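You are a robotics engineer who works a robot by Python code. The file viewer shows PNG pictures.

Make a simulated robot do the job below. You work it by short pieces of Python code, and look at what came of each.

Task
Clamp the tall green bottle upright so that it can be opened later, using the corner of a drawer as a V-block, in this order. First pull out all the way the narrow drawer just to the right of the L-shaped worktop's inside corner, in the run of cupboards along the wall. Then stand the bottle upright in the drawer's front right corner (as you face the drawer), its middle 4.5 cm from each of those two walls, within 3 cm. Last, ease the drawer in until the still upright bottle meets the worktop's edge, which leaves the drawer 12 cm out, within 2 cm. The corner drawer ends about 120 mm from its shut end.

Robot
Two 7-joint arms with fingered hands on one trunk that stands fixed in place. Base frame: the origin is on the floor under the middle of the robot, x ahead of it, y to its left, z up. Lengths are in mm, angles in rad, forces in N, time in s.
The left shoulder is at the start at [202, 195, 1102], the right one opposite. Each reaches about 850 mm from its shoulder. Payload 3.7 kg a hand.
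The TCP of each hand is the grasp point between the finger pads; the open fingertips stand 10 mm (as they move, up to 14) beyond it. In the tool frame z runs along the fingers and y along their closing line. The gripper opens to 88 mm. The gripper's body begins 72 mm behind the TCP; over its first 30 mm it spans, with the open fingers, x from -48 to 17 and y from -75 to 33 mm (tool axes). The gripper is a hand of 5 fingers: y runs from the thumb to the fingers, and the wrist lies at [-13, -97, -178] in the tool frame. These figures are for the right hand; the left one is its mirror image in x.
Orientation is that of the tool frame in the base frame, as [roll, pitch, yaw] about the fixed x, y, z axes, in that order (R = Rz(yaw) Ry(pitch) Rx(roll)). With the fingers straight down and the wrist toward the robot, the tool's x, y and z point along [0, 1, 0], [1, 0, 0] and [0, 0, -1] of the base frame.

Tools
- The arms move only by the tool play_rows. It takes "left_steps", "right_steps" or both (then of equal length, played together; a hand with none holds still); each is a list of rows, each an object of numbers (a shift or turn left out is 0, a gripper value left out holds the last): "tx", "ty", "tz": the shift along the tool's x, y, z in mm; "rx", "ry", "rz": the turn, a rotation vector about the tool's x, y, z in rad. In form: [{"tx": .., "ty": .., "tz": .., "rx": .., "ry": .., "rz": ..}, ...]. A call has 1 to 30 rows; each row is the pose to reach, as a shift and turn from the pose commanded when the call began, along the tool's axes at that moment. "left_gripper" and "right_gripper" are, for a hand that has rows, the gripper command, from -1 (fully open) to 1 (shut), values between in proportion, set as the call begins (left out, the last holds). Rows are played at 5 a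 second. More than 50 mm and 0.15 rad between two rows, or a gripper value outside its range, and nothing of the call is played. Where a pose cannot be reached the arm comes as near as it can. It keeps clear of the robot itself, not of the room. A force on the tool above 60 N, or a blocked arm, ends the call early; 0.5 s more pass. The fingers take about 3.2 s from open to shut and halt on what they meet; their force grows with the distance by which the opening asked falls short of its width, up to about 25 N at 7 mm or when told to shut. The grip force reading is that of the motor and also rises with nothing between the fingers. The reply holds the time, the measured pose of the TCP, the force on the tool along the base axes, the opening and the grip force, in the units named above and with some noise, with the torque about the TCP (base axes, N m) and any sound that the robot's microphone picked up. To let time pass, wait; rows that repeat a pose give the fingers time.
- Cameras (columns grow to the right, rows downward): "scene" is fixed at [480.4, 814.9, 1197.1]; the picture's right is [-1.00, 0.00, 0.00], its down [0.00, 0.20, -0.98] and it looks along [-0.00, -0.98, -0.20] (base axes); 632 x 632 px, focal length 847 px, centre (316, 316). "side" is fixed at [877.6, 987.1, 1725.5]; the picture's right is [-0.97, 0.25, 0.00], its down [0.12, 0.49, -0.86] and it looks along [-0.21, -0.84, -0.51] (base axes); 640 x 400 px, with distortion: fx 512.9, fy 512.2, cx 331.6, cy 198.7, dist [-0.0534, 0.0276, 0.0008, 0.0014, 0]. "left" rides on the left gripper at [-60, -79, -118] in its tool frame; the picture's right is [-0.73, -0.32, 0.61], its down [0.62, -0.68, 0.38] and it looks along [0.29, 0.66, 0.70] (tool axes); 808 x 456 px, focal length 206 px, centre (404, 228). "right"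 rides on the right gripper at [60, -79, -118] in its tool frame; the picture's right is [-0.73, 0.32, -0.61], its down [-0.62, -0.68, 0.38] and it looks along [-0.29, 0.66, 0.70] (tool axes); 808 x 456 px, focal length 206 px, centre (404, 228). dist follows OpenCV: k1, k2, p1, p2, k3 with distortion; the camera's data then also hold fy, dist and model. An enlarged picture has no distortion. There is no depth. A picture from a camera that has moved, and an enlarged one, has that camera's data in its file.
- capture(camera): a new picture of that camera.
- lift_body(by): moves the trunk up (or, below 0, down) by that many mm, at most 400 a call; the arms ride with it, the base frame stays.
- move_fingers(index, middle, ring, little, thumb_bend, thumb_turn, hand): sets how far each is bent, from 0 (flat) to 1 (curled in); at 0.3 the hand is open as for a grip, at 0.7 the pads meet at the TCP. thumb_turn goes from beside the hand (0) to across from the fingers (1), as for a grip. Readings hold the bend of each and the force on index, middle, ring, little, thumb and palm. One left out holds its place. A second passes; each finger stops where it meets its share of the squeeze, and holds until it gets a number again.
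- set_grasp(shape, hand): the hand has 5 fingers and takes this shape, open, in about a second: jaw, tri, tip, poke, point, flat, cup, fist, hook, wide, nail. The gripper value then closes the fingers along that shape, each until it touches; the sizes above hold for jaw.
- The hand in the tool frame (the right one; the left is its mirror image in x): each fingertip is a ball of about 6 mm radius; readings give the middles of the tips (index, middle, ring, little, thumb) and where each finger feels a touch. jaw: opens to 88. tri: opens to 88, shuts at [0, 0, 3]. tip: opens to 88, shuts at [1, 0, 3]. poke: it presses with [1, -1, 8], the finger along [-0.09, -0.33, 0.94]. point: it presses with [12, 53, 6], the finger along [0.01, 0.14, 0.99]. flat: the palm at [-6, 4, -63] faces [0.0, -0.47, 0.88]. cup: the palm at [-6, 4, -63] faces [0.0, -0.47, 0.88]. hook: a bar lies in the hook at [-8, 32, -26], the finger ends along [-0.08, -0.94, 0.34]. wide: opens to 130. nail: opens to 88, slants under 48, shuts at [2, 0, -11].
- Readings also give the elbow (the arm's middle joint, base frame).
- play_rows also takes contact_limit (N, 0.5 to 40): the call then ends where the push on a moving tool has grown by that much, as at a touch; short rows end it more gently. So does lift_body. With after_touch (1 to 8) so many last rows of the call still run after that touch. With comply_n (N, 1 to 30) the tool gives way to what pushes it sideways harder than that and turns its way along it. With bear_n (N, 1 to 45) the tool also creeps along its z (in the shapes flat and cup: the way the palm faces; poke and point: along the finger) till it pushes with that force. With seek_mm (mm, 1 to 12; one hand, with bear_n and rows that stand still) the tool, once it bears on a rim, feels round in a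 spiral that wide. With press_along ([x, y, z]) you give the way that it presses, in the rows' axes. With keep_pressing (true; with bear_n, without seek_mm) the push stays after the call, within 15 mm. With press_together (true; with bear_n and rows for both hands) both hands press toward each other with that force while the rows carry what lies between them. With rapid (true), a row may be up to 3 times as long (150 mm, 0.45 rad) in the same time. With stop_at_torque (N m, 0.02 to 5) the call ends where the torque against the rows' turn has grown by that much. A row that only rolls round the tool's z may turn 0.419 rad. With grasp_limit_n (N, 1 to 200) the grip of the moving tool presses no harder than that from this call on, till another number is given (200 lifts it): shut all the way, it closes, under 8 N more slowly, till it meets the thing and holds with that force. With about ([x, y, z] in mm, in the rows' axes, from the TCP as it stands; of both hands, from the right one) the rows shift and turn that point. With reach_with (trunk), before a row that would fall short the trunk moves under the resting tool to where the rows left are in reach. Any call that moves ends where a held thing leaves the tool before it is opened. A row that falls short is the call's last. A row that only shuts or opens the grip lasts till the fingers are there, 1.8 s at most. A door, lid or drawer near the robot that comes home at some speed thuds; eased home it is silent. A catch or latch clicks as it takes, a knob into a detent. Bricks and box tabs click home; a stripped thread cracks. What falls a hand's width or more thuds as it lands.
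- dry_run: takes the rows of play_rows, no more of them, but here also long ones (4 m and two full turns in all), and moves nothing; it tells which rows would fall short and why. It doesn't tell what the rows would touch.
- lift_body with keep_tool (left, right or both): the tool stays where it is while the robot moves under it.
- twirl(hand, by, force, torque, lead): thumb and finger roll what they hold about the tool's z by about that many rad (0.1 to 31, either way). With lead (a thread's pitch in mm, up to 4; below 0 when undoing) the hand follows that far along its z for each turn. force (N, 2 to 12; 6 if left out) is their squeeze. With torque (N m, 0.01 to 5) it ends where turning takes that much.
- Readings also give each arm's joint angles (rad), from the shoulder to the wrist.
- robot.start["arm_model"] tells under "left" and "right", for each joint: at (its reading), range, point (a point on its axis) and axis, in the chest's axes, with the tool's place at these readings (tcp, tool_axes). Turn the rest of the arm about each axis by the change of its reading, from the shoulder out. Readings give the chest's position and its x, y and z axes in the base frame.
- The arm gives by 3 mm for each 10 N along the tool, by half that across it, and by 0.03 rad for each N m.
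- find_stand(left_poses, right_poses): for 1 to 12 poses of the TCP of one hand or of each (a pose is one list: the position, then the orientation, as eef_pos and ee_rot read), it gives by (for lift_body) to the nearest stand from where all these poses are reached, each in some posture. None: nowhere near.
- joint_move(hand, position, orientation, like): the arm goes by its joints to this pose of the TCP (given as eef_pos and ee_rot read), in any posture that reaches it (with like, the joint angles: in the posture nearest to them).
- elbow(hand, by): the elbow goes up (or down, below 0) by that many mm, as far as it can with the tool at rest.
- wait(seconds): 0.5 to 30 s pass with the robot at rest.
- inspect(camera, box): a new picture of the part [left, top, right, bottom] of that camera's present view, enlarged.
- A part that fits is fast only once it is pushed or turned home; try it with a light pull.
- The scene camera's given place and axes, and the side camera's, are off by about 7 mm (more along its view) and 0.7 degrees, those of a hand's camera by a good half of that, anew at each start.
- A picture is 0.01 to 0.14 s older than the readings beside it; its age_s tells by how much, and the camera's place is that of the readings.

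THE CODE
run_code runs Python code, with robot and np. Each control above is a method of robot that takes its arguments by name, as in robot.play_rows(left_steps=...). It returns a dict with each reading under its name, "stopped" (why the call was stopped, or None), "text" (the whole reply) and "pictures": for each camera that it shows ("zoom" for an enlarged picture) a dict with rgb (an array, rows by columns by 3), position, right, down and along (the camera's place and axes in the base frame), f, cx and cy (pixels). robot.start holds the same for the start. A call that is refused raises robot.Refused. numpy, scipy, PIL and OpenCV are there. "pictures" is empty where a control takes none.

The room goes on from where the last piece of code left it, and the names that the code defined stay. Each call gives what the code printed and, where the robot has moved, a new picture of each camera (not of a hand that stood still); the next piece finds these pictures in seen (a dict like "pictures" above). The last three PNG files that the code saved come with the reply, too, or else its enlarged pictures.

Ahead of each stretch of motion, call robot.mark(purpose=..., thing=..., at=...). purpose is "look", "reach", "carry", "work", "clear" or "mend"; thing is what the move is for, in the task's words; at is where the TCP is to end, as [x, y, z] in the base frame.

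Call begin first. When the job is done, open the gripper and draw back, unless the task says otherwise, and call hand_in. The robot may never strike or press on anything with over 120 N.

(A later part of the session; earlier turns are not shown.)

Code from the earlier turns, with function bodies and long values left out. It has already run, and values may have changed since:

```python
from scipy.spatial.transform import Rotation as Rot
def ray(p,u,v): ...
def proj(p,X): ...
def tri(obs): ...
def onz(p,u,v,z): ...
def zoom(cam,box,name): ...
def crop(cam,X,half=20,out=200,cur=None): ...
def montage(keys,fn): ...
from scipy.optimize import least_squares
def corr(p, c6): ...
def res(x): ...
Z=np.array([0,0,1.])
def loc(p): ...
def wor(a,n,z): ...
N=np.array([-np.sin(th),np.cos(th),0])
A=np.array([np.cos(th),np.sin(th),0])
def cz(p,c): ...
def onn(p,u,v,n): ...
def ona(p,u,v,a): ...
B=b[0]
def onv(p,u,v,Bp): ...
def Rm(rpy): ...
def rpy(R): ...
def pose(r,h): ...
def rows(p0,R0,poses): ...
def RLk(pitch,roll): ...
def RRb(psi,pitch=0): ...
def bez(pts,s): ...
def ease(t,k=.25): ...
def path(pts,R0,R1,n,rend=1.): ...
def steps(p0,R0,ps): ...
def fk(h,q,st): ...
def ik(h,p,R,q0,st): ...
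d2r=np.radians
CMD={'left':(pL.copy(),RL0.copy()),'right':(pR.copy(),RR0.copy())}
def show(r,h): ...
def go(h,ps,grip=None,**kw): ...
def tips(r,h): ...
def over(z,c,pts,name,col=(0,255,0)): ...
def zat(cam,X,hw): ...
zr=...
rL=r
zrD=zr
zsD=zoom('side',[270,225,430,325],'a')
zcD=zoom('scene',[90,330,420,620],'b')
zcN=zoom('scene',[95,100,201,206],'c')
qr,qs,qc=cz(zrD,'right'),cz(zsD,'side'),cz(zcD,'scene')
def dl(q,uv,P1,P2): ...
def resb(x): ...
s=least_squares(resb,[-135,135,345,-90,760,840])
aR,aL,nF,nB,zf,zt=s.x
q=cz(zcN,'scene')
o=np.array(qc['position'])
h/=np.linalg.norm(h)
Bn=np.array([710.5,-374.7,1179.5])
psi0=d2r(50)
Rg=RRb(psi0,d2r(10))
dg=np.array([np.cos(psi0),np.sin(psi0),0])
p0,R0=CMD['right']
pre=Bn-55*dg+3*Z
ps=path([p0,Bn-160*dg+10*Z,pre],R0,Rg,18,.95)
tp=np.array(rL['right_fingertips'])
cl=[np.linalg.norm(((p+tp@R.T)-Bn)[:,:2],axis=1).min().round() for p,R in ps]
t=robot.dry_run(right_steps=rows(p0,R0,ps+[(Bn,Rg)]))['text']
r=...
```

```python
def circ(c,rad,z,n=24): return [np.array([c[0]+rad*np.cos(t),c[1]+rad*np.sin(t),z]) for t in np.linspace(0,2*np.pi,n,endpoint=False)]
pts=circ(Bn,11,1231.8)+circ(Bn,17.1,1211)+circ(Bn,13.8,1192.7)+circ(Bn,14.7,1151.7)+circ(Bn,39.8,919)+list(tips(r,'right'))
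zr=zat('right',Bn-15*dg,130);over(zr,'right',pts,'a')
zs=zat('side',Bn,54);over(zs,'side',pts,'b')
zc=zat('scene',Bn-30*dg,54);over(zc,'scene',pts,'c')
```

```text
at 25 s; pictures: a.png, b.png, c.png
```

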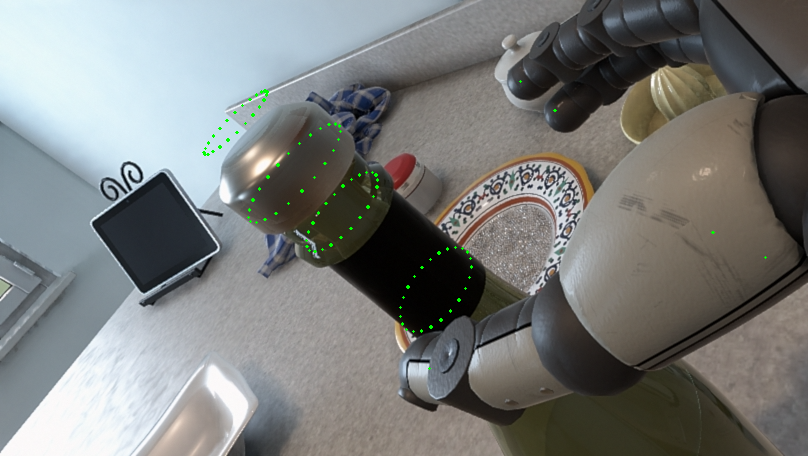

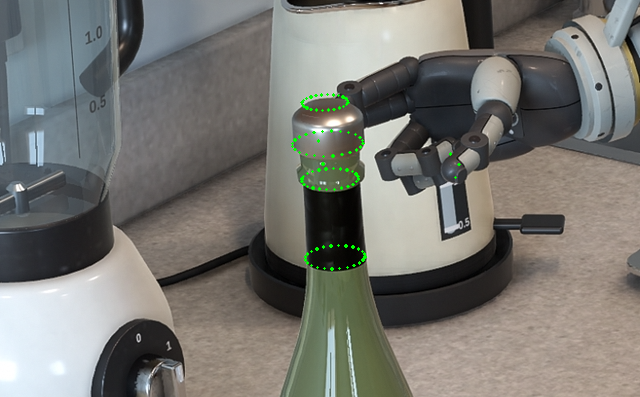

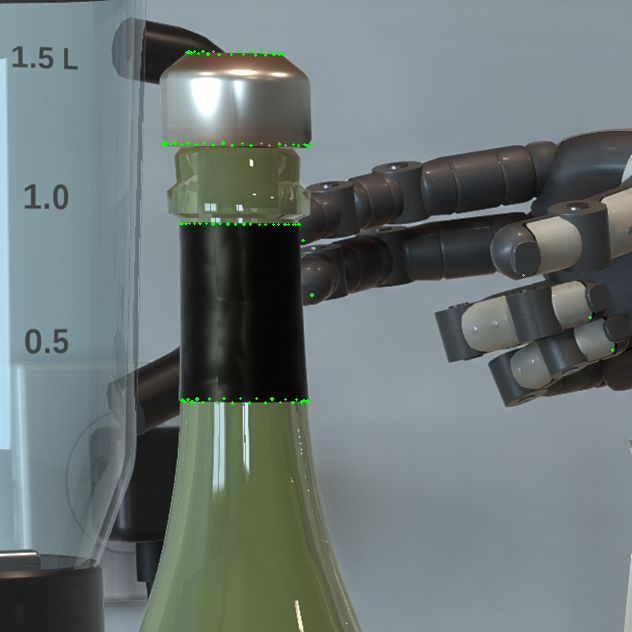

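```python
qc2,qs2=cz(zc,'scene'),cz(zs,'side');p,R=pose(r,'right')
tt=tri([(qc2,520,250),(qs2,455,163)]);print('thumb',R.T@(tt[0]-p),tt[1],tt[0]-tips(r,'right')[4])
off=np.array([0,0,5.])
for nme,a,b in [('ring knuckle',(455,332),(385,165)),('little knuckle',(510,377),(410,182)),('ring tip',(590,297),(450,148))]:
    t=tri([(qc2,*a),(qs2,*b)]);w=t[0]-off-p;print(nme,R.T@w,t[1],'horizontal distance from TCP',np.linalg.norm(w[:2]))
```

```text
thumb [  5.452 -37.877   0.328] [0.9, 0.9] [ 0.25  -2.253  6.424]
ring knuckle [-25.616  21.652 -25.41 ] [0.2, 0.2] horizontal distance from TCP 36.57881900772632
little knuckle [-38.438  13.05  -33.379] [0.1, 0.1] horizontal distance from TCP 41.68860755650156
ring tip [-20.343  -7.975 -44.394] [0.6, 0.6] horizontal distance from TCP 47.952685013458854
at 25 s; pictures: none, as the robot has not moved
```

```python
Bn=np.array([710.5,-373.5,1173.5]);Gb=Bn-1.0*dg
CMD['right']=pose(r,'right')
r=go('right',path([CMD['right'][0],Gb],CMD['right'][1],Rg,6))
r=go('right',[(Gb,Rg)],grip=1)
zr=zat('right',Bn,130);zs=zat('side',Bn,54);zc=zat('scene',Bn-15*dg,54)
```

```text
t 26.2 stopped None | loc [-187.1 -101.8 1174.6] pos [ 710.1 -373.  1174.6] rot err [ 0.02 -0.4  -0.1 ]
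 F(a,n,z) [ 0.6  0.2 -0.5] T [0.01, 0.0, -0.02] open 66.1 grip 0.1 [0.0, 0.1, 0.0, 0.0, 0.0, 0.2]
 tips [[7.2, 38.7, 3.5], [-6.3, 38.8, 3.4], [-20.5, -6.3, -46.5], [-29.6, -7.3, -51.6], [-0.6, -39.5, 3.0]] 
 q [2.021, 1.559, -1.197, 1.918, -1.852, 0.424, -1.311] elbow [-633.  127. 1109.] chest [185.3, 0.4, 1111.9]
 > left_touch: [[-4.1, 6.7, 6.8], [7.9, 10.8, -1.8], [20.3, 6.4, -5.8], -, [-2.8, -9.8, -10.1]]
 > right joints allow a turn about the tool's z of: [6.283, -2.967]
t 28.7 stopped None | loc [-186.5 -102.  1174.4] pos [ 710.6 -372.7 1174.4] rot err [ 0.14 -0.35  0.17]
 F(a,n,z) [ 1.9 -0.9  1.1] T [0.01, 0.05, 0.04] open 19.4 grip 25.6 [12.4, 11.4, 0.0, 0.1, 24.0, 0.0]
 tips [[8.8, 14.2, 3.1], [-8.2, 15.1, 3.3], [-20.8, -6.0, -50.1], [-30.0, -7.1, -54.9], [0.1, -18.1, 2.5]] 
 q [2.021, 1.557, -1.197, 1.916, -1.85, 0.424, -1.312] elbow [-632.  127. 1107.] chest [185.3, 0.5, 1111.9]
 > left_touch: [[-4.0, 7.6, 7.2], [8.2, 10.5, -0.2], [20.3, 7.3, -5.7], -, [-3.1, -9.3, -9.7]]
 > right_touch: [[8.4, 11.8, 2.3], [-8.7, 12.9, 1.1], -, -, [0.3, -14.9, 2.0]]
 > right joints allow a turn about the tool's z of: [6.283, -2.967]
at 29 s; pictures: scene, right, side, 075_zoom.png, 076_zoom.png, 077_zoom.png
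```

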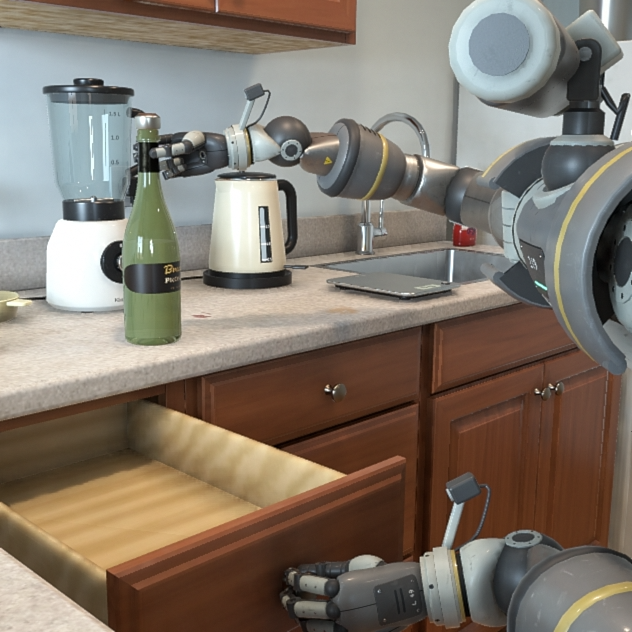

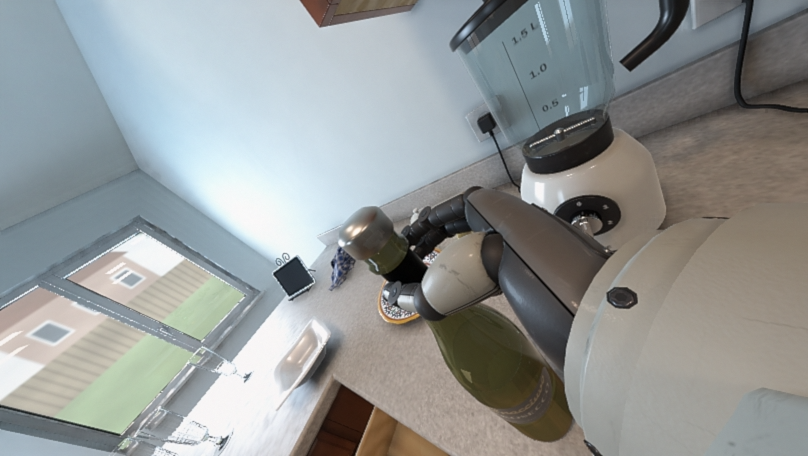

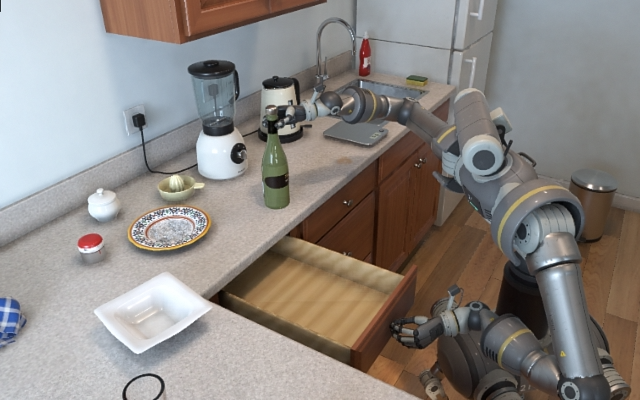

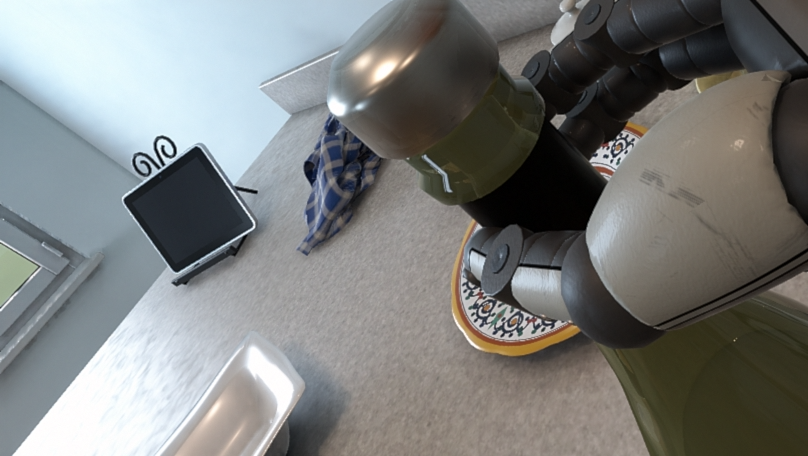

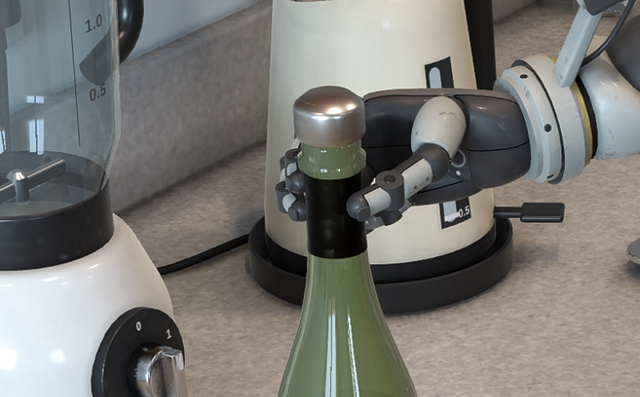

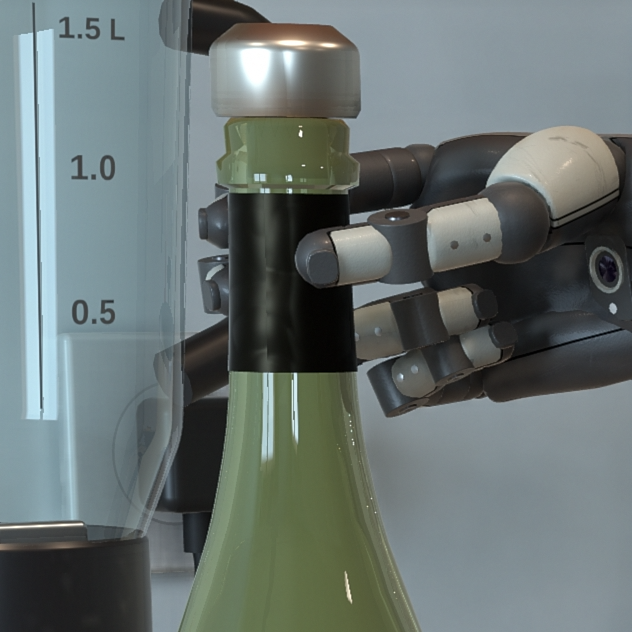

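```python
rG=r;pG,RG=pose(r,'right');zrG=zr
Tb=wor(aR+45,nF-44,pG[2]-(913.5-zf));print(Tb)
robot.mark(purpose='carry',thing='tall green bottle',at=Tb.tolist())
r=go('right',path([Gb,Gb+32*Z],Rg,Rg,6))
zr=zat('right',Bn+30*Z,130);zs=zat('side',Bn-80*Z,110);zc=zat('scene',Bn-80*Z,140)
```

```text
[ 484.863  -26.711 1018.447]
t 31.0 stopped None | loc [-187.1 -103.  1205.4] pos [ 710.9 -373.9 1205.4] rot err [-0.01 -0.26 -0.05]
 F(a,n,z) [  0.2  -0.6 -11.4] T [-0.03, -0.05, 0.01] open 17.4 grip 25.3 [11.6, 10.3, 0.0, 0.0, 22.3, 0.0]
 tips [[3.9, 14.4, 2.6], [-6.6, 15.0, 3.5], [-21.5, -4.2, -56.1], [-31.1, -4.4, -59.6], [-1.9, -18.3, 2.7]] 
 q [2.061, 1.525, -1.134, 1.888, -1.78, 0.524, -1.367] elbow [-622.  120. 1112.] chest [185.0, -0.7, 1111.1]
 > left_touch: [[-3.7, 5.4, 8.2], [7.9, 11.2, -1.1], [19.5, 6.6, -6.5], -, [-2.8, -10.0, -10.2]]
 > right_touch: [[4.3, 11.1, 1.6], [-7.2, 10.9, 2.5], -, -, [-2.1, -14.7, 2.2]]
 > right joints allow a turn about the tool's z of: [5.585, -0.349]
at 31 s; pictures: scene, right, side, 080_zoom.png, 081_zoom.png, 082_zoom.png
```

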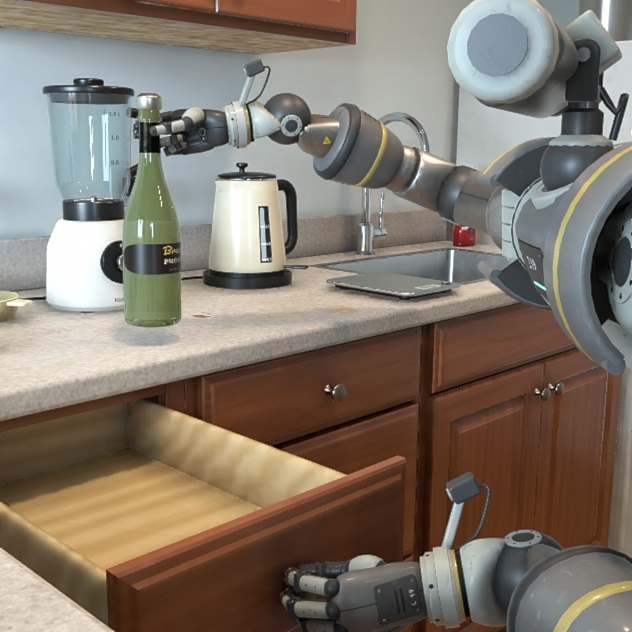

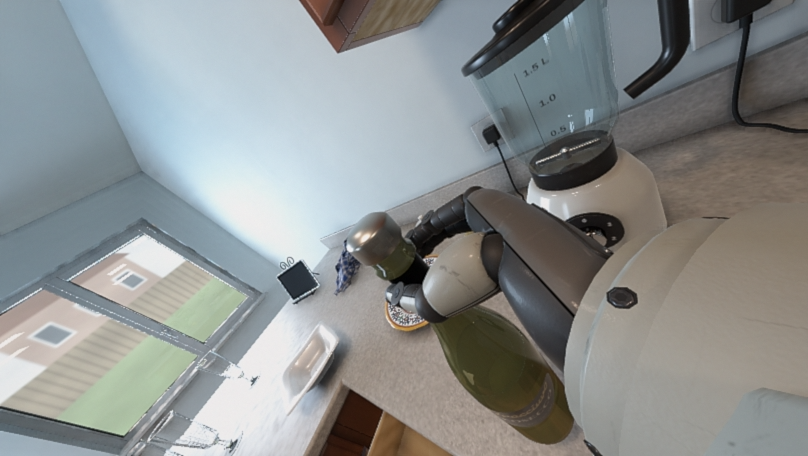

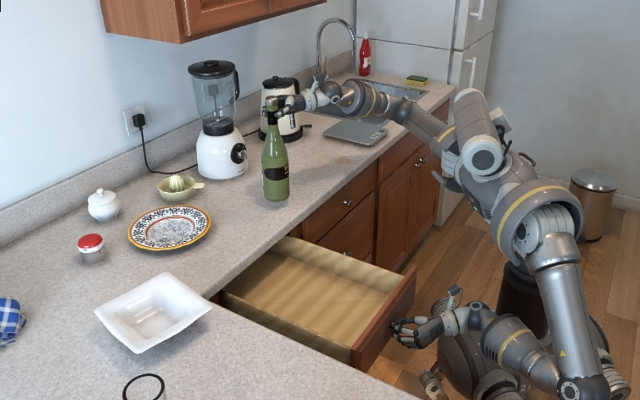

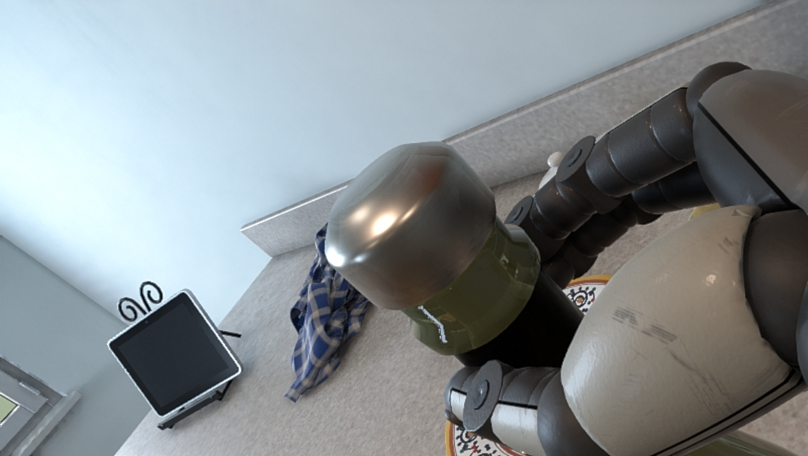

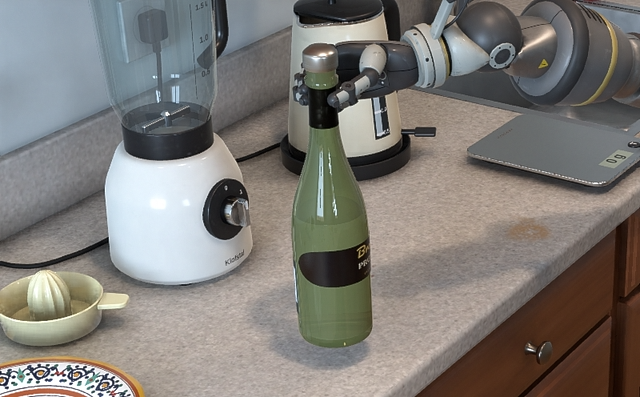

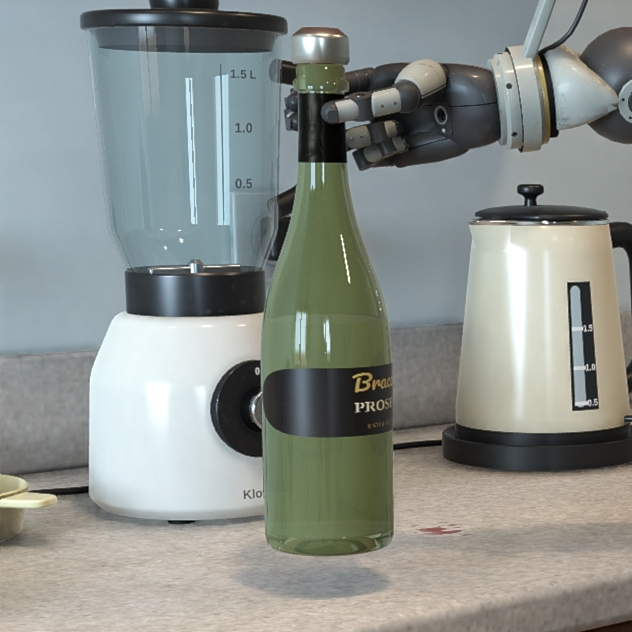

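```python
p0,R0=CMD['right']
Hov=wor(aR+53,nF-54,1120)
for ps1 in (115,122,130):
    Rp=RRb(d2r(ps1),d2r(10))
    ps=path([p0,wor(-150,80,1222),wor(aR+55,nF-75,1225),Hov],R0,Rp,25,.92)
    ex=[(Tb+40*Z,Rp),(Tb,Rp),(Tb-70*Rp[:,2],Rp),(wor(-230,170,1130),Rp)]
    print(ps1,steps(p0,R0,ps));q=np.array(r['right_joint angles'])
    for i,(p,R) in enumerate(ps+ex):
        q,e=ik('right',p,R,q,r)
        if i in(6,12,18,24,26,27,28): print(i,loc(p).round(),q.round(2),round(e,1),loc(fk('right',q,r)[2][3]).round(),loc(fk('right',q,r)[2][5]).round())
    print(robot.dry_run(right_steps=rows(p0,R0,ps+ex))['text'])
```

```text
115 (np.float64(29.463870810979106), 0.06576602978529406)
6 [-163.   10. 1213.] [ 2.01  1.56 -1.03  2.09 -1.52  0.52 -1.51] 0.0 [-634.  125. 1113.] [-363.   39. 1232.]
12 [-123.  167. 1207.] [ 1.98  1.44 -0.96  2.32 -1.34  0.5  -1.59] 0.0 [-604.  103. 1108.] [-318.  116. 1225.]
18 [ -97.  271. 1161.] [ 1.82  1.22 -0.93  2.39 -1.17  0.47 -1.88] 0.0 [-540.   71. 1077.] [-260.  152. 1180.]
24 [ -94.  292. 1120.] [ 1.65  1.16 -0.9   2.41 -1.15  0.46 -2.03] 0.0 [-527.   70. 1048.] [-245.  159. 1139.]
26 [-102.  302. 1018.] [ 1.32  1.18 -0.94  2.43 -1.17  0.34 -2.35] 0.0 [-550.   89. 1006.] [-253.  169. 1037.]
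27 [-125.  238. 1031.] [ 1.06  1.25 -0.58  2.3  -0.78  0.56 -2.7 ] 0.0 [-583.  105. 1008.] [-277.  104. 1049.]
28 [-230.  170. 1130.] [ 1.87  1.7  -1.19  2.17 -0.16  0.9  -3.  ] 0.2 [-665.  154. 1115.] [-382.   36. 1149.]
every row is in reach
right fingertips at the last pose, as now bent (base frame): [[500.0, -201.0, 1134.0], [502.0, -203.0, 1123.0], [509.0, -265.0, 1120.0], [512.0, -271.0, 1111.0], [472.0, -217.0, 1128.0]]
122 (np.float64(29.463870810979106), 0.07284852530063321)
6 [-163.   10. 1213.] [ 2.01  1.55 -1.03  2.07 -1.43  0.52 -1.6 ] 0.0 [-633.  124. 1112.] [-363.   33. 1232.]
12 [-123.  167. 1207.] [ 1.96  1.43 -0.95  2.27 -1.15  0.51 -1.8 ] 0.0 [-599.  100. 1106.] [-314.  102. 1225.]
18 [ -97.  271. 1161.] [ 1.76  1.16 -0.87  2.31 -0.95  0.56 -2.12] 0.0 [-524.   67. 1065.] [-246.  135. 1180.]
24 [ -94.  292. 1120.] [ 1.58  1.08 -0.81  2.32 -0.97  0.6  -2.24] 0.0 [-507.   68. 1028.] [-228.  141. 1139.]
26 [-102.  302. 1018.] [ 1.24  1.09 -0.81  2.35 -1.01  0.53 -2.53] 0.0 [-533.   92.  981.] [-236.  151. 1037.]
27 [-117.  235. 1031.] [ 1.13  1.13 -0.59  2.19 -0.78  0.75 -2.71] 0.0 [-552.   99.  983.] [-251.   84. 1049.]
28 [-230.  170. 1130.] [ 2.    1.62 -1.3   2.1  -0.17  1.02 -3.  ] 0.7 [-647.  136. 1107.] [-364.   19. 1149.]
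every row is in reach
right fingertips at the last pose, as now bent (base frame): [[499.0, -200.0, 1134.0], [501.0, -201.0, 1123.0], [516.0, -262.0, 1120.0], [519.0, -267.0, 1111.0], [473.0, -219.0, 1128.0]]
130 (np.float64(29.463870810979106), 0.08094280588959246)
6 [-163.   10. 1213.] [ 2.01  1.55 -1.03  2.05 -1.34  0.52 -1.7 ] 0.0 [-631.  123. 1112.] [-364.   26. 1232.]
12 [-123.  167. 1207.] [ 1.93  1.4  -0.93  2.22 -0.96  0.55 -2.  ] 0.0 [-592.   95. 1103.] [-308.   87. 1225.]
18 [ -97.  271. 1161.] [ 1.72  1.09 -0.83  2.22 -0.8   0.69 -2.3 ] 0.0 [-503.   62. 1053.] [-227.  117. 1180.]
24 [ -94.  292. 1120.] [ 1.54  0.98 -0.75  2.22 -0.85  0.77 -2.38] 0.0 [-480.   67. 1009.] [-206.  124. 1138.]
26 [-102.  302. 1018.] [ 1.22  0.99 -0.74  2.25 -0.92  0.73 -2.62] 0.0 [-509.   93.  958.] [-214.  134. 1037.]
27 [-108.  234. 1031.] [ 1.2   1.   -0.6   2.07 -0.78  0.94 -2.72] 0.0 [-514.   94.  961.] [-220.   65. 1049.]
28 [-230.  170. 1130.] [ 0.93  1.23 -0.    2.02 -0.47  1.26 -2.68] 0.0 [-594.  112. 1009.] [-342.    2. 1149.]
every row is in reach
right fingertips at the last pose, as now bent (base frame): [[497.0, -199.0, 1134.0], [499.0, -200.0, 1123.0], [523.0, -257.0, 1120.0], [527.0, -262.0, 1111.0], [474.0, -221.0, 1128.0]]
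at 31 s; pictures: scene, side
```

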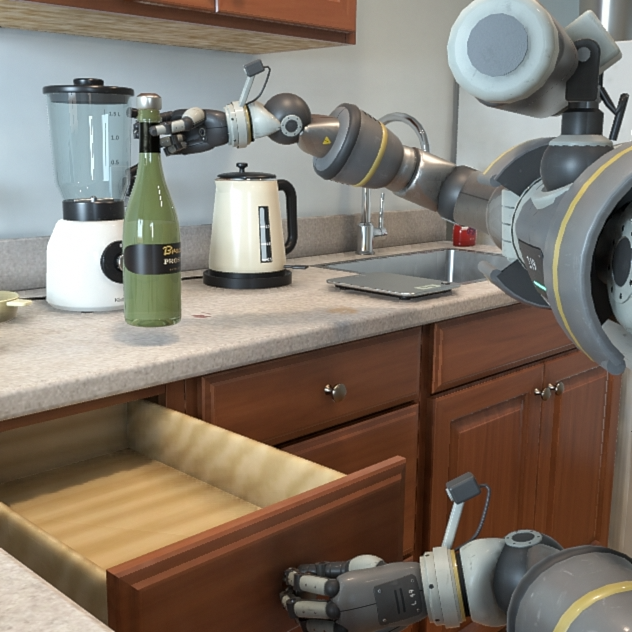

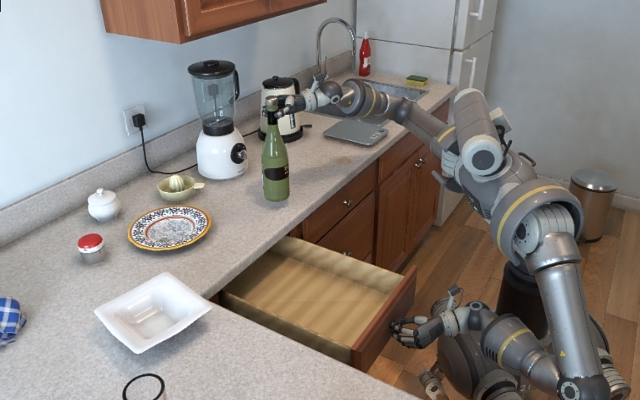

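```python
Rp=RRb(d2r(119),d2r(10))
ps=path([p0,wor(-150,80,1222),wor(aR+55,nF-75,1225),Hov],R0,Rp,27,.95)
r=go('right',ps)
show(r,'left')
c=Hov-130*Z
zr=zat('right',Hov-280*Z,160);zs=zat('side',c-30*Z,170);zc=zat('scene',c-30*Z,220)
```

```text
t 36.7 stopped None | loc [ -92.3  290.9 1121. ] pos [ 499.6  -28.2 1121. ] rot err [-0.25 -0.05 -0.03]
 F(a,n,z) [ -0.6  -0.6 -12. ] T [0.03, -0.03, 0.01] open 17.0 grip 25.2 [10.4, 12.2, 0.0, 0.0, 23.4, 0.0]
 tips [[6.3, 12.8, 3.2], [-9.3, 13.2, 2.8], [-21.5, -4.2, -56.1], [-31.1, -4.4, -59.6], [-1.9, -18.3, 2.7]] 
 q [1.77, 1.164, -1.037, 2.354, -0.911, 0.468, -2.265] elbow [-524.   68. 1065.] chest [184.6, -0.3, 1111.3]
 > left_touch: [[-4.1, 6.4, 8.2], [7.7, 11.0, -0.6], [19.3, 6.9, -6.0], -, [-3.1, -9.6, -10.2]]
 > right_touch: [[6.0, 10.1, 2.0], [-9.0, 10.1, 2.0], -, -, [-1.3, -15.0, 2.2]]
 > right joints allow a turn about the tool's z of: [6.109, -0.698]
t 36.7 stopped None | loc [ -1.7 389.7 801.6] pos [493.9 105.8 801.6] rot err [-0.04 -0.04  0.23]
 F(a,n,z) [-3.  -3.4  2. ] T [0.0, -0.06, 0.33] open 8.4 grip 25.2 [20.5, 9.9, 0.4, 0.0, 22.5, 0.0]
 tips [[-6.7, 6.0, 1.7], [9.1, 8.6, 3.5], [22.2, 4.2, 0.1], [35.8, 6.9, -10.3], [-4.8, -8.5, 0.3]] 
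 q [0.613, 0.958, -1.267, 2.405, -1.073, -1.257, 3.007] elbow [ 53. 826. 888.] chest [184.6, -0.3, 1111.3]
 > left_touch: [[-4.1, 6.4, 8.2], [7.7, 11.0, -0.6], [19.3, 6.9, -6.0], -, [-3.1, -9.6, -10.2]]
 > right_touch: [[6.0, 10.1, 2.0], [-9.0, 10.1, 2.0], -, -, [-1.3, -15.0, 2.2]]
 > right joints allow a turn about the tool's z of: [6.109, -0.698]
at 37 s; pictures: scene, right, side, 089_zoom.png, 090_zoom.png, 091_zoom.png
```

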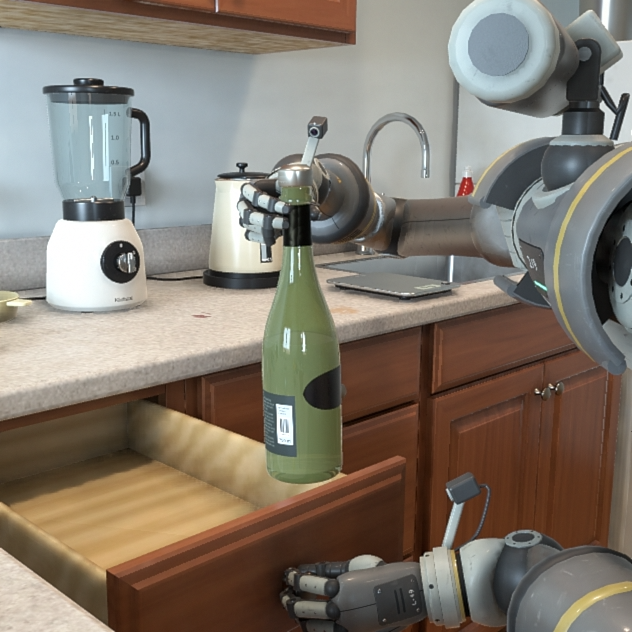

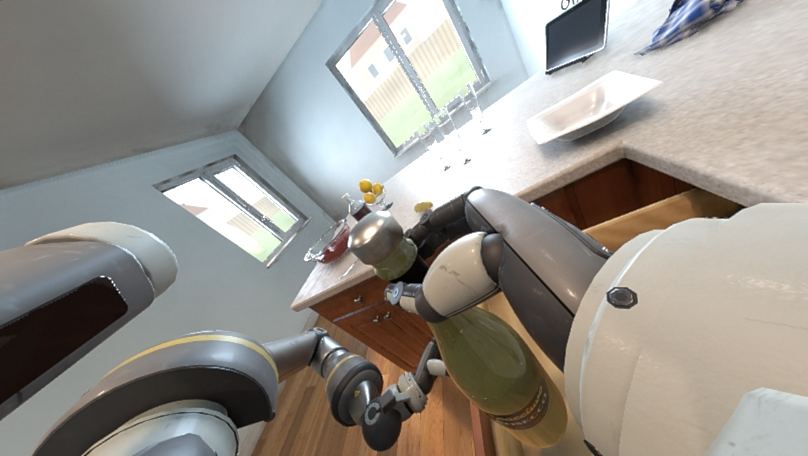

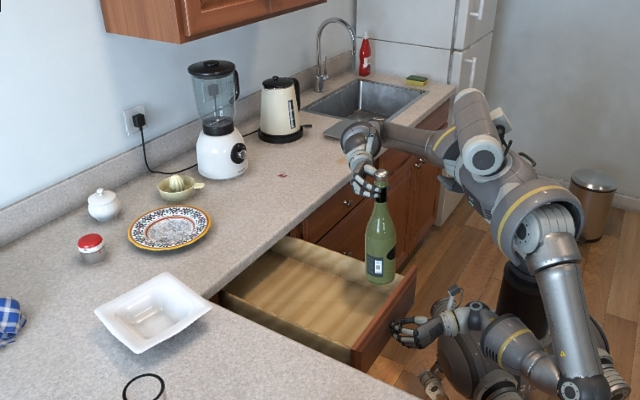

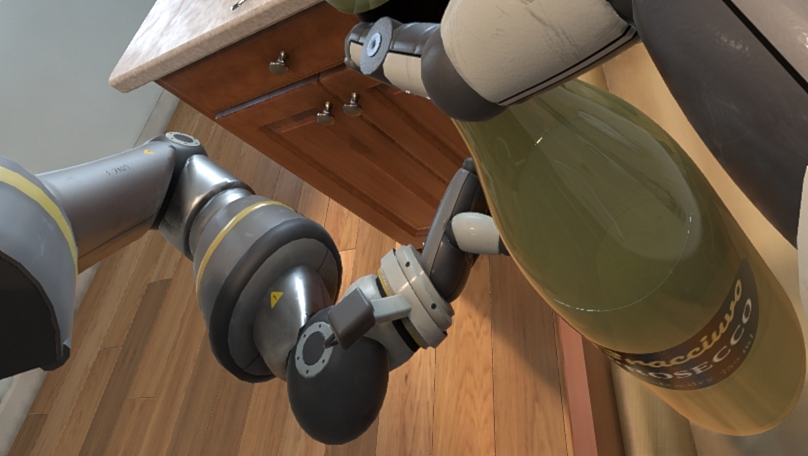

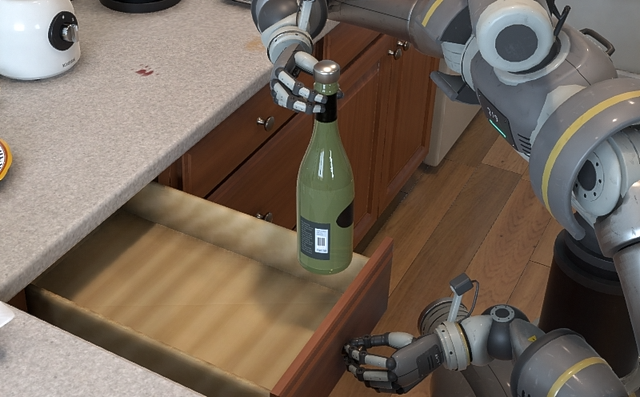

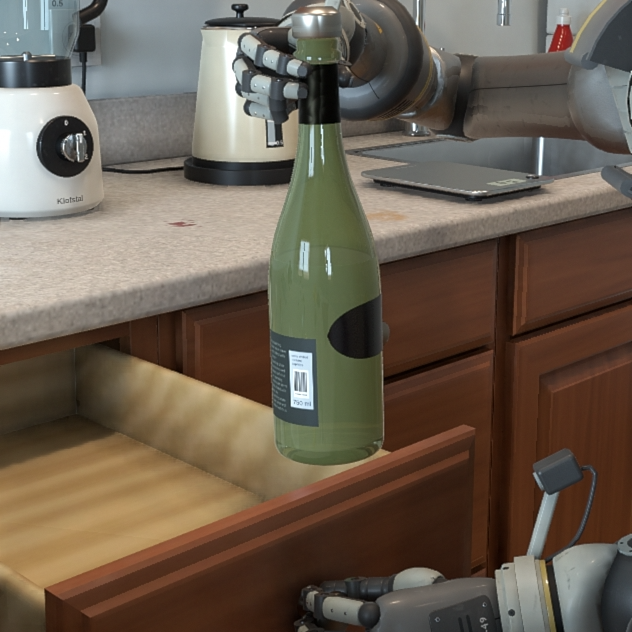

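```python
PH=np.array([0,2,6,128,145,160,176,193,205,218,238,279,284,296,298,312,318.]);PR=np.array([34,37.5,39.8,39.8,38,34.6,29.5,23.3,19.6,17.1,14.7,13.8,16.3,14.2,17.1,17.1,11])
from scipy.ndimage import map_coordinates,gaussian_filter
def baxis(x):
    ax=Z+x[3]*A+x[4]*N;return wor(*x[:3]),ax/np.linalg.norm(ax)
def sil(q,x,hs):
    b,ax=baxis(x);out=[]
    for h in hs:
        c=b+h*ax;rad=np.interp(h,PH,PR);sl=(np.interp(h+1,PH,PR)-np.interp(h-1,PH,PR))/2
        w=np.array(q['position'])-c;wz=w@ax;e1=w-wz*ax;D=np.linalg.norm(e1);e1/=D;e2=np.cross(ax,e1)
        cs=np.clip((rad+sl*wz)/D,-1,1);sn=np.sqrt(1-cs*cs)
        out+=[c+rad*(cs*e1+sn*e2),c+rad*(cs*e1-sn*e2)]
    return np.array(out)
def fitb(obs,x0,pt=[]):
    def f(x):
        b,ax=baxis(x);rr=[]
        for q,u,v,rad in obs:
            o,d=ray(q,u,v);m=np.cross(d,ax);m/=np.linalg.norm(m);rr.append(abs((b-o)@m)-rad)
        for q,u,v,h in pt:
            o,d=ray(q,u,v);rr+=list(np.cross(b+h*ax-o,d))
        rr.append((x[2]-x0[2])*.01)
        return np.array(rr)
    s=least_squares(f,x0,x_scale=[1,1,1,.01,.01]);return s.x,s.fun.round(1)
def drawb(z,c,x,name):
    b,ax=baxis(x);pts=list(sil(cz(z,c),x,np.r_[8:278:10,305]))+circ(b+2*ax,37.5,(b+2*ax)[2])
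    pts+=[wor(aR,n,z_) for n in np.arange(nF,nF-150,-10) for z_ in(zf,zt)]+[wor(a,nF,z_) for a in np.arange(aR,aR+150,10) for z_ in (zf,zt)]
    over(z,c,pts,name,(255,0,255))
qc,qs,qr=cz(zc,'scene'),cz(zs,'side'),cz(zr,'right')
obs=[(qc,275,430,39.8),(qc,384,430,39.8),(qc,269,295,39.8),(qc,381,295,39.8),(qc,299,120,14.7),(qc,341,120,14.7),(qc,292,25,17.1),(qc,341,25,17.1),
(qs,300.5,255,39.8),(qs,352.5,255,39.8),(qs,297,195,39.8),(qs,355,195,39.8),(qs,315,116,14.7),(qs,337,116,14.7),(qs,313,72,17.1),(qs,341,72,17.1)]
xb,e=fitb(obs,[-92,291,857,0,0],[(qc,316,8,318)]);print(xb,np.degrees(xb[3:]),e);print('gaps: side',xb[0]-aR,'front',nF-xb[1])
drawb(zc,'scene',xb,'a');drawb(zs,'side',xb,'b');drawb(zr,'right',xb,'c')
```

```text
[-101.581  297.935  854.259    0.013   -0.041] [ 0.734 -2.369] [ 0.3  0.1  0.6  0.2 -0.2  0.3 -0.1 -0.2 -2.8 -1.8  0.9  0.   0.4 -0.7  0.4  1.5  0.  -0.   0.  -0. ]
gaps: side 45.123823980030934 front 48.42906148384736
at 37 s; pictures: a.png, b.png, c.png
```

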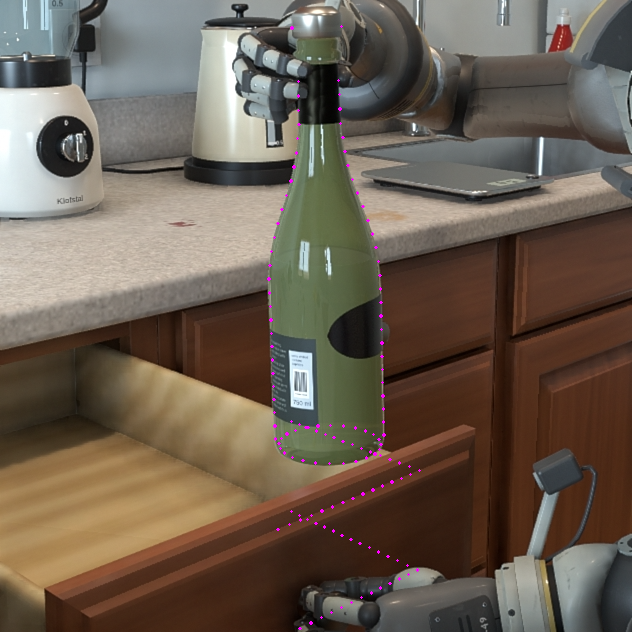

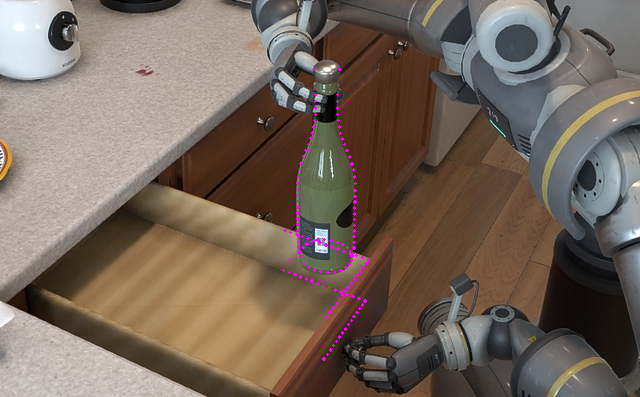

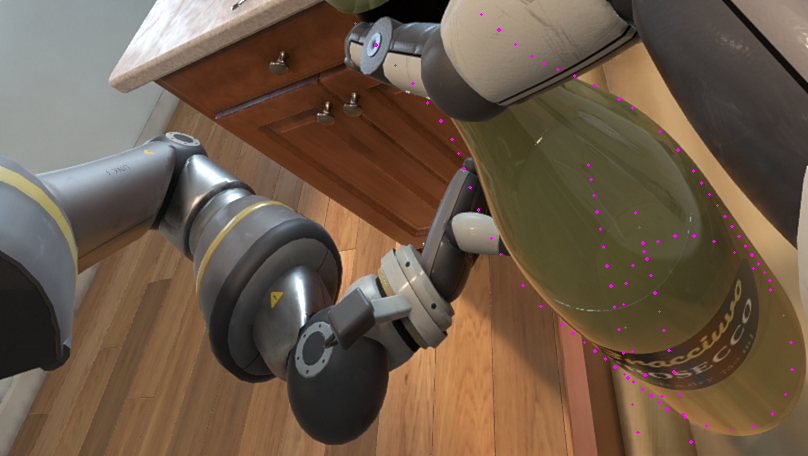

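```python
b,ax=baxis(xb)
zs1=zat('side',b+60*Z,54);zs2=zat('side',b+260*Z,54);zc1=zat('scene',b+60*Z,90)
```

```text
at 37 s; pictures: 093_zoom.png, 094_zoom.png, 095_zoom.png
```

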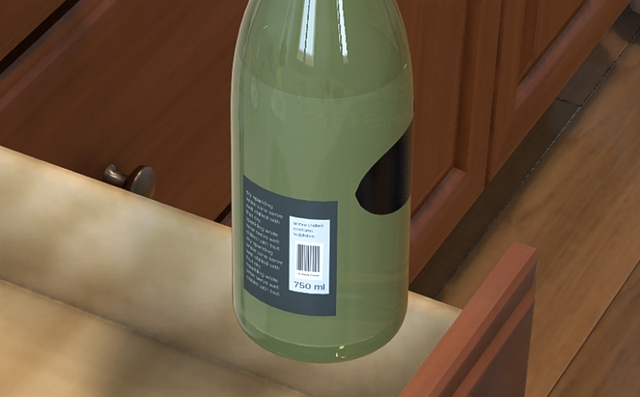

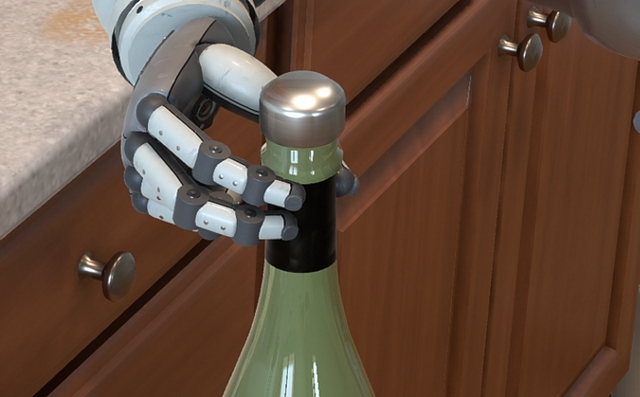

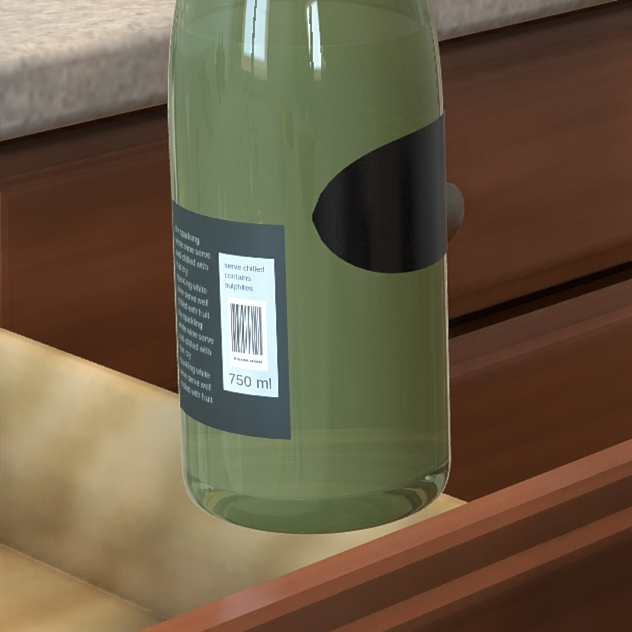

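```python
q1,q2,q3=cz(zs1,'side'),cz(zs2,'side'),cz(zc1,'scene')
obs=[(q3,182,450,39.8),(q3,451,450,39.8),(q3,167,110,39.8),(q3,444,110,39.8),(qc,299,120,14.7),(qc,341,120,14.7),(qc,292,25,17.1),(qc,341,25,17.1),
(q1,233,295,39.8),(q1,408,295,39.8),(q1,230,105,39.8),(q1,414,105,39.8),(q2,264,255,14.7),(q2,337,255,14.7),(q2,259.5,110,17.1),(q2,346,110,17.1)]
xb,e=fitb(obs,[-92,291,857,0,0],[(qc,316,8,318),(q2,303,85,318)]);print(xb,np.degrees(xb[3:]),e);print('gaps: side',xb[0]-aR,'front',nF-xb[1])
b,ax=baxis(xb);print('neck',loc(b+268*ax),'tcp',loc(pose(r,'right')[0]))
for u1,u2 in [((336,316),(290,439)),((338,202),(284,225)),((356,191),(312,217))]:
    t=tri([(q1,*u1),(q3,*u2)]);w=t[0]-b;print(loc(t[0]),t[1],np.linalg.norm(w-(w@ax)*ax))
print('panel corner',loc(onz(q1,535,248,867.3)),loc(onz(q1,514,242,867.3)))
rr=[robot.capture(camera='side') for i in range(8)]
print(np.mean([k['right_wrist_torque'] for k in rr if 'right_wrist_torque' in k],0),np.mean([k['right_ft_force'] for k in rr if 'right_ft_force' in k],0))
```

```text
[-104.568  294.371  852.62     0.03    -0.024] [ 1.734 -1.359] [ 0.7  0.8  0.9  1.  -0.7  0.7 -0.7  0.2  0.2  0.4  1.   0.4  1.  -0.3  0.7 -0.2 -1.7 -0.  -0.4  1.7 -0.8  0.3 -0. ]
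gaps: side 42.137216265535756 front 51.992817521931045
neck [ -96.461  288.018 1120.422] tcp [ -92.33   290.896 1121.   ]
[-65.76  320.893 884.4  ] [1.5, 1.5] 46.64743128188219
[-63.921 319.621 948.   ] [1.7, 1.7] 46.717097111009906
[-71.207 324.071 950.3  ] [1.0, 1.0] 44.15339539185801
panel corner [-175.128  370.192  867.3  ] [-174.362  359.992  867.3  ]
numpy/_core/fromnumeric.py:3860: RuntimeWarning: Mean of empty slice.
  return _methods._mean(a, axis=axis, dtype=dtype,
numpy/_core/_methods.py:144: RuntimeWarning: invalid value encountered in scalar divide
  ret = ret.dtype.type(ret / rcount)
nan nan
at 37 s; pictures: none, as the robot has not moved
```

```python
w=np.cross(ax,Z);Rp2=Rot.from_rotvec(w).as_matrix()@pose(r,'right')[1]
CMD['right']=pose(r,'right');p0,R0=CMD['right']
E=wor(-98.5,297.5,1036)
r=go('right',path([p0,p0-60*Z,E],R0,Rp2,12,.5))
zs1=zat('side',E-200*Z,54);zs2=zat('side',E,54);zc1=zat('scene',E-90*Z,150)
```

```text
t 39.4 stopped None | loc [ -98.1  298.8 1035.9] pos [ 489.9  -26.7 1035.9] rot err [ 0.15 -0.14 -0.15]
 F(a,n,z) [ -0.4   0.8 -12.1] T [0.02, -0.11, 0.0] open 17.0 grip 25.1 [8.9, 11.6, 0.0, 0.0, 21.9, 0.0]
 tips [[6.3, 12.8, 3.2], [-8.4, 14.3, 2.2], [-21.5, -4.2, -56.1], [-31.1, -4.4, -59.6], [-0.1, -18.3, 1.7]] 
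 q [1.491, 1.182, -1.052, 2.386, -0.915, 0.375, -2.58] elbow [-538.   78. 1026.] chest [184.9, -0.3, 1111.0]
 > left_touch: [[-3.8, 5.9, 7.5], [8.9, 10.7, -2.0], [20.1, 6.4, -6.4], -, [-3.5, -10.2, -10.5]]
 > right_touch: [[6.0, 10.1, -0.7], [-8.3, 11.2, 1.5], -, -, [-1.3, -15.0, 1.7]]
 > right joints allow a turn about the tool's z of: [6.283, -0.524]
at 39 s; pictures: scene, right, side, 105_zoom.png, 106_zoom.png, 107_zoom.png
```

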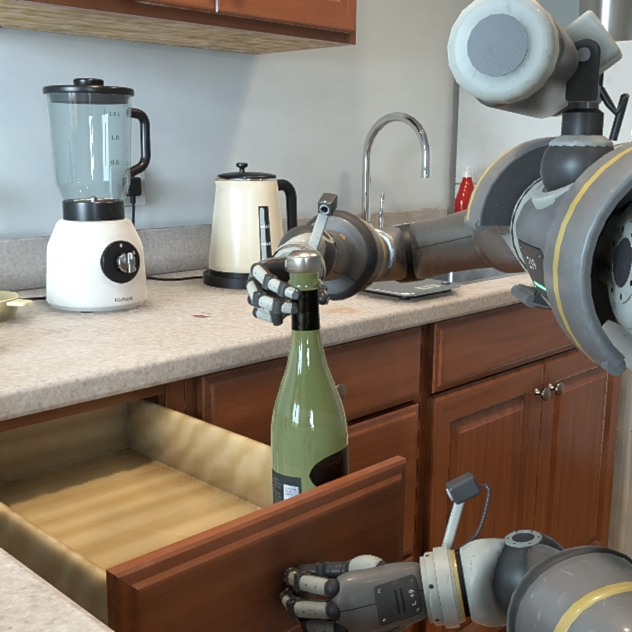

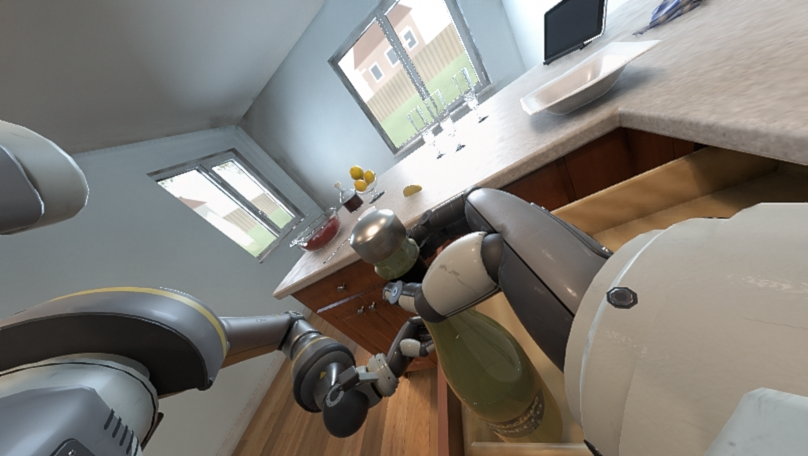

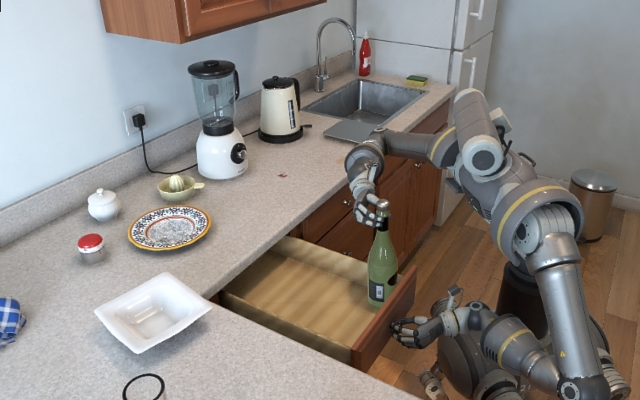

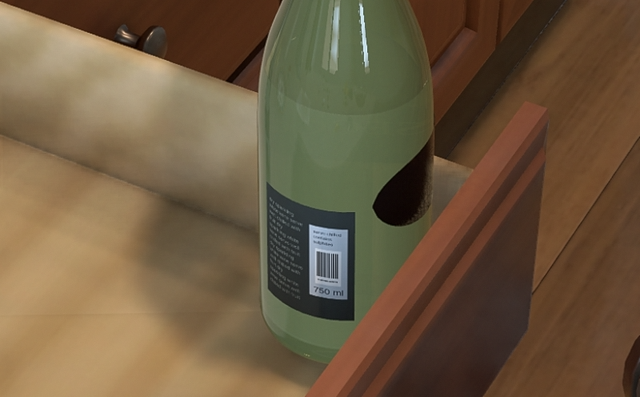

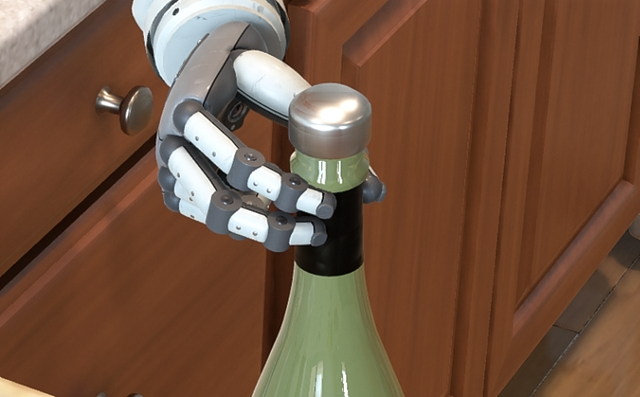

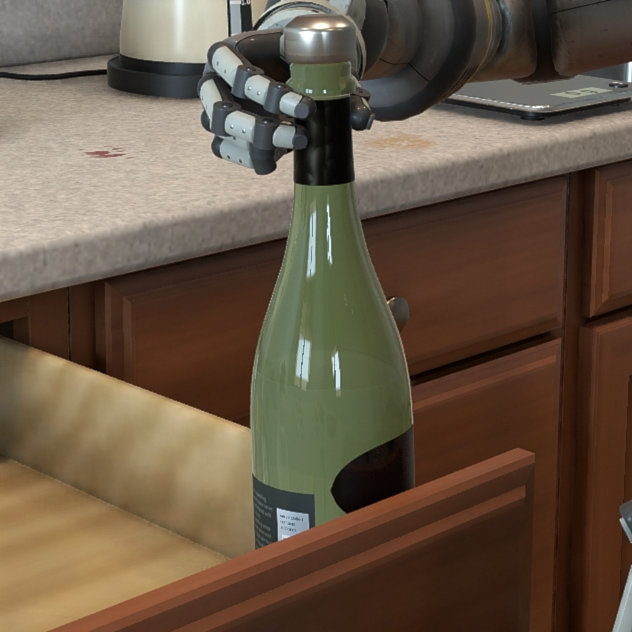

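```python
q1,q2,q3=cz(zs1,'side'),cz(zs2,'side'),cz(zc1,'scene')
obs=[(q3,255,540,39.8),(q3,415,480,39.8),(q3,251,420,39.8),(q3,413,420,39.8),(q3,294,180,14.7),(q3,354,180,14.7),(q3,284,45,17.1),(q3,356,45,17.1),
(q1,262,300,39.8),(q1,432,200,39.8),(q1,258,110,39.8),(q1,434,110,39.8),(q2,294,258,14.7),(q2,363,258,14.7),(q2,289,122,17.1),(q2,372,122,17.1)]
xb,e=fitb(obs,[-100,300,770,0,0],[(q3,319,20,318),(q2,330,98,318)]);print(xb,np.degrees(xb[3:]),e);print('gaps: side',xb[0]-aR,'front',nF-xb[1])
b,ax=baxis(xb);print('neck',loc(b+268*ax),'tcp',loc(pose(r,'right')[0]))
zr=zat('right',E-200*Z,130);drawb(zr,'right',xb,'a')
zl=zat('left',E-130*Z,250);drawb(zl,'left',xb,'b')
```

```text
[-109.218  303.594  766.56     0.02    -0.038] [ 1.148 -2.167] [ 1.   1.1  0.5  0.8 -0.3  0.1 -0.3  0.7 -0.2  0.1  0.5  0.1  0.8 -0.7  0.3  0.  -1.4  0.  -0.4  1.4 -0.7  0.3 -0. ]
gaps: side 37.486467367218296 front 42.76972903227187
neck [-103.853  293.468 1034.315] tcp [ -98.133  298.812 1035.9  ]
at 39 s; pictures: a.png, b.png
```

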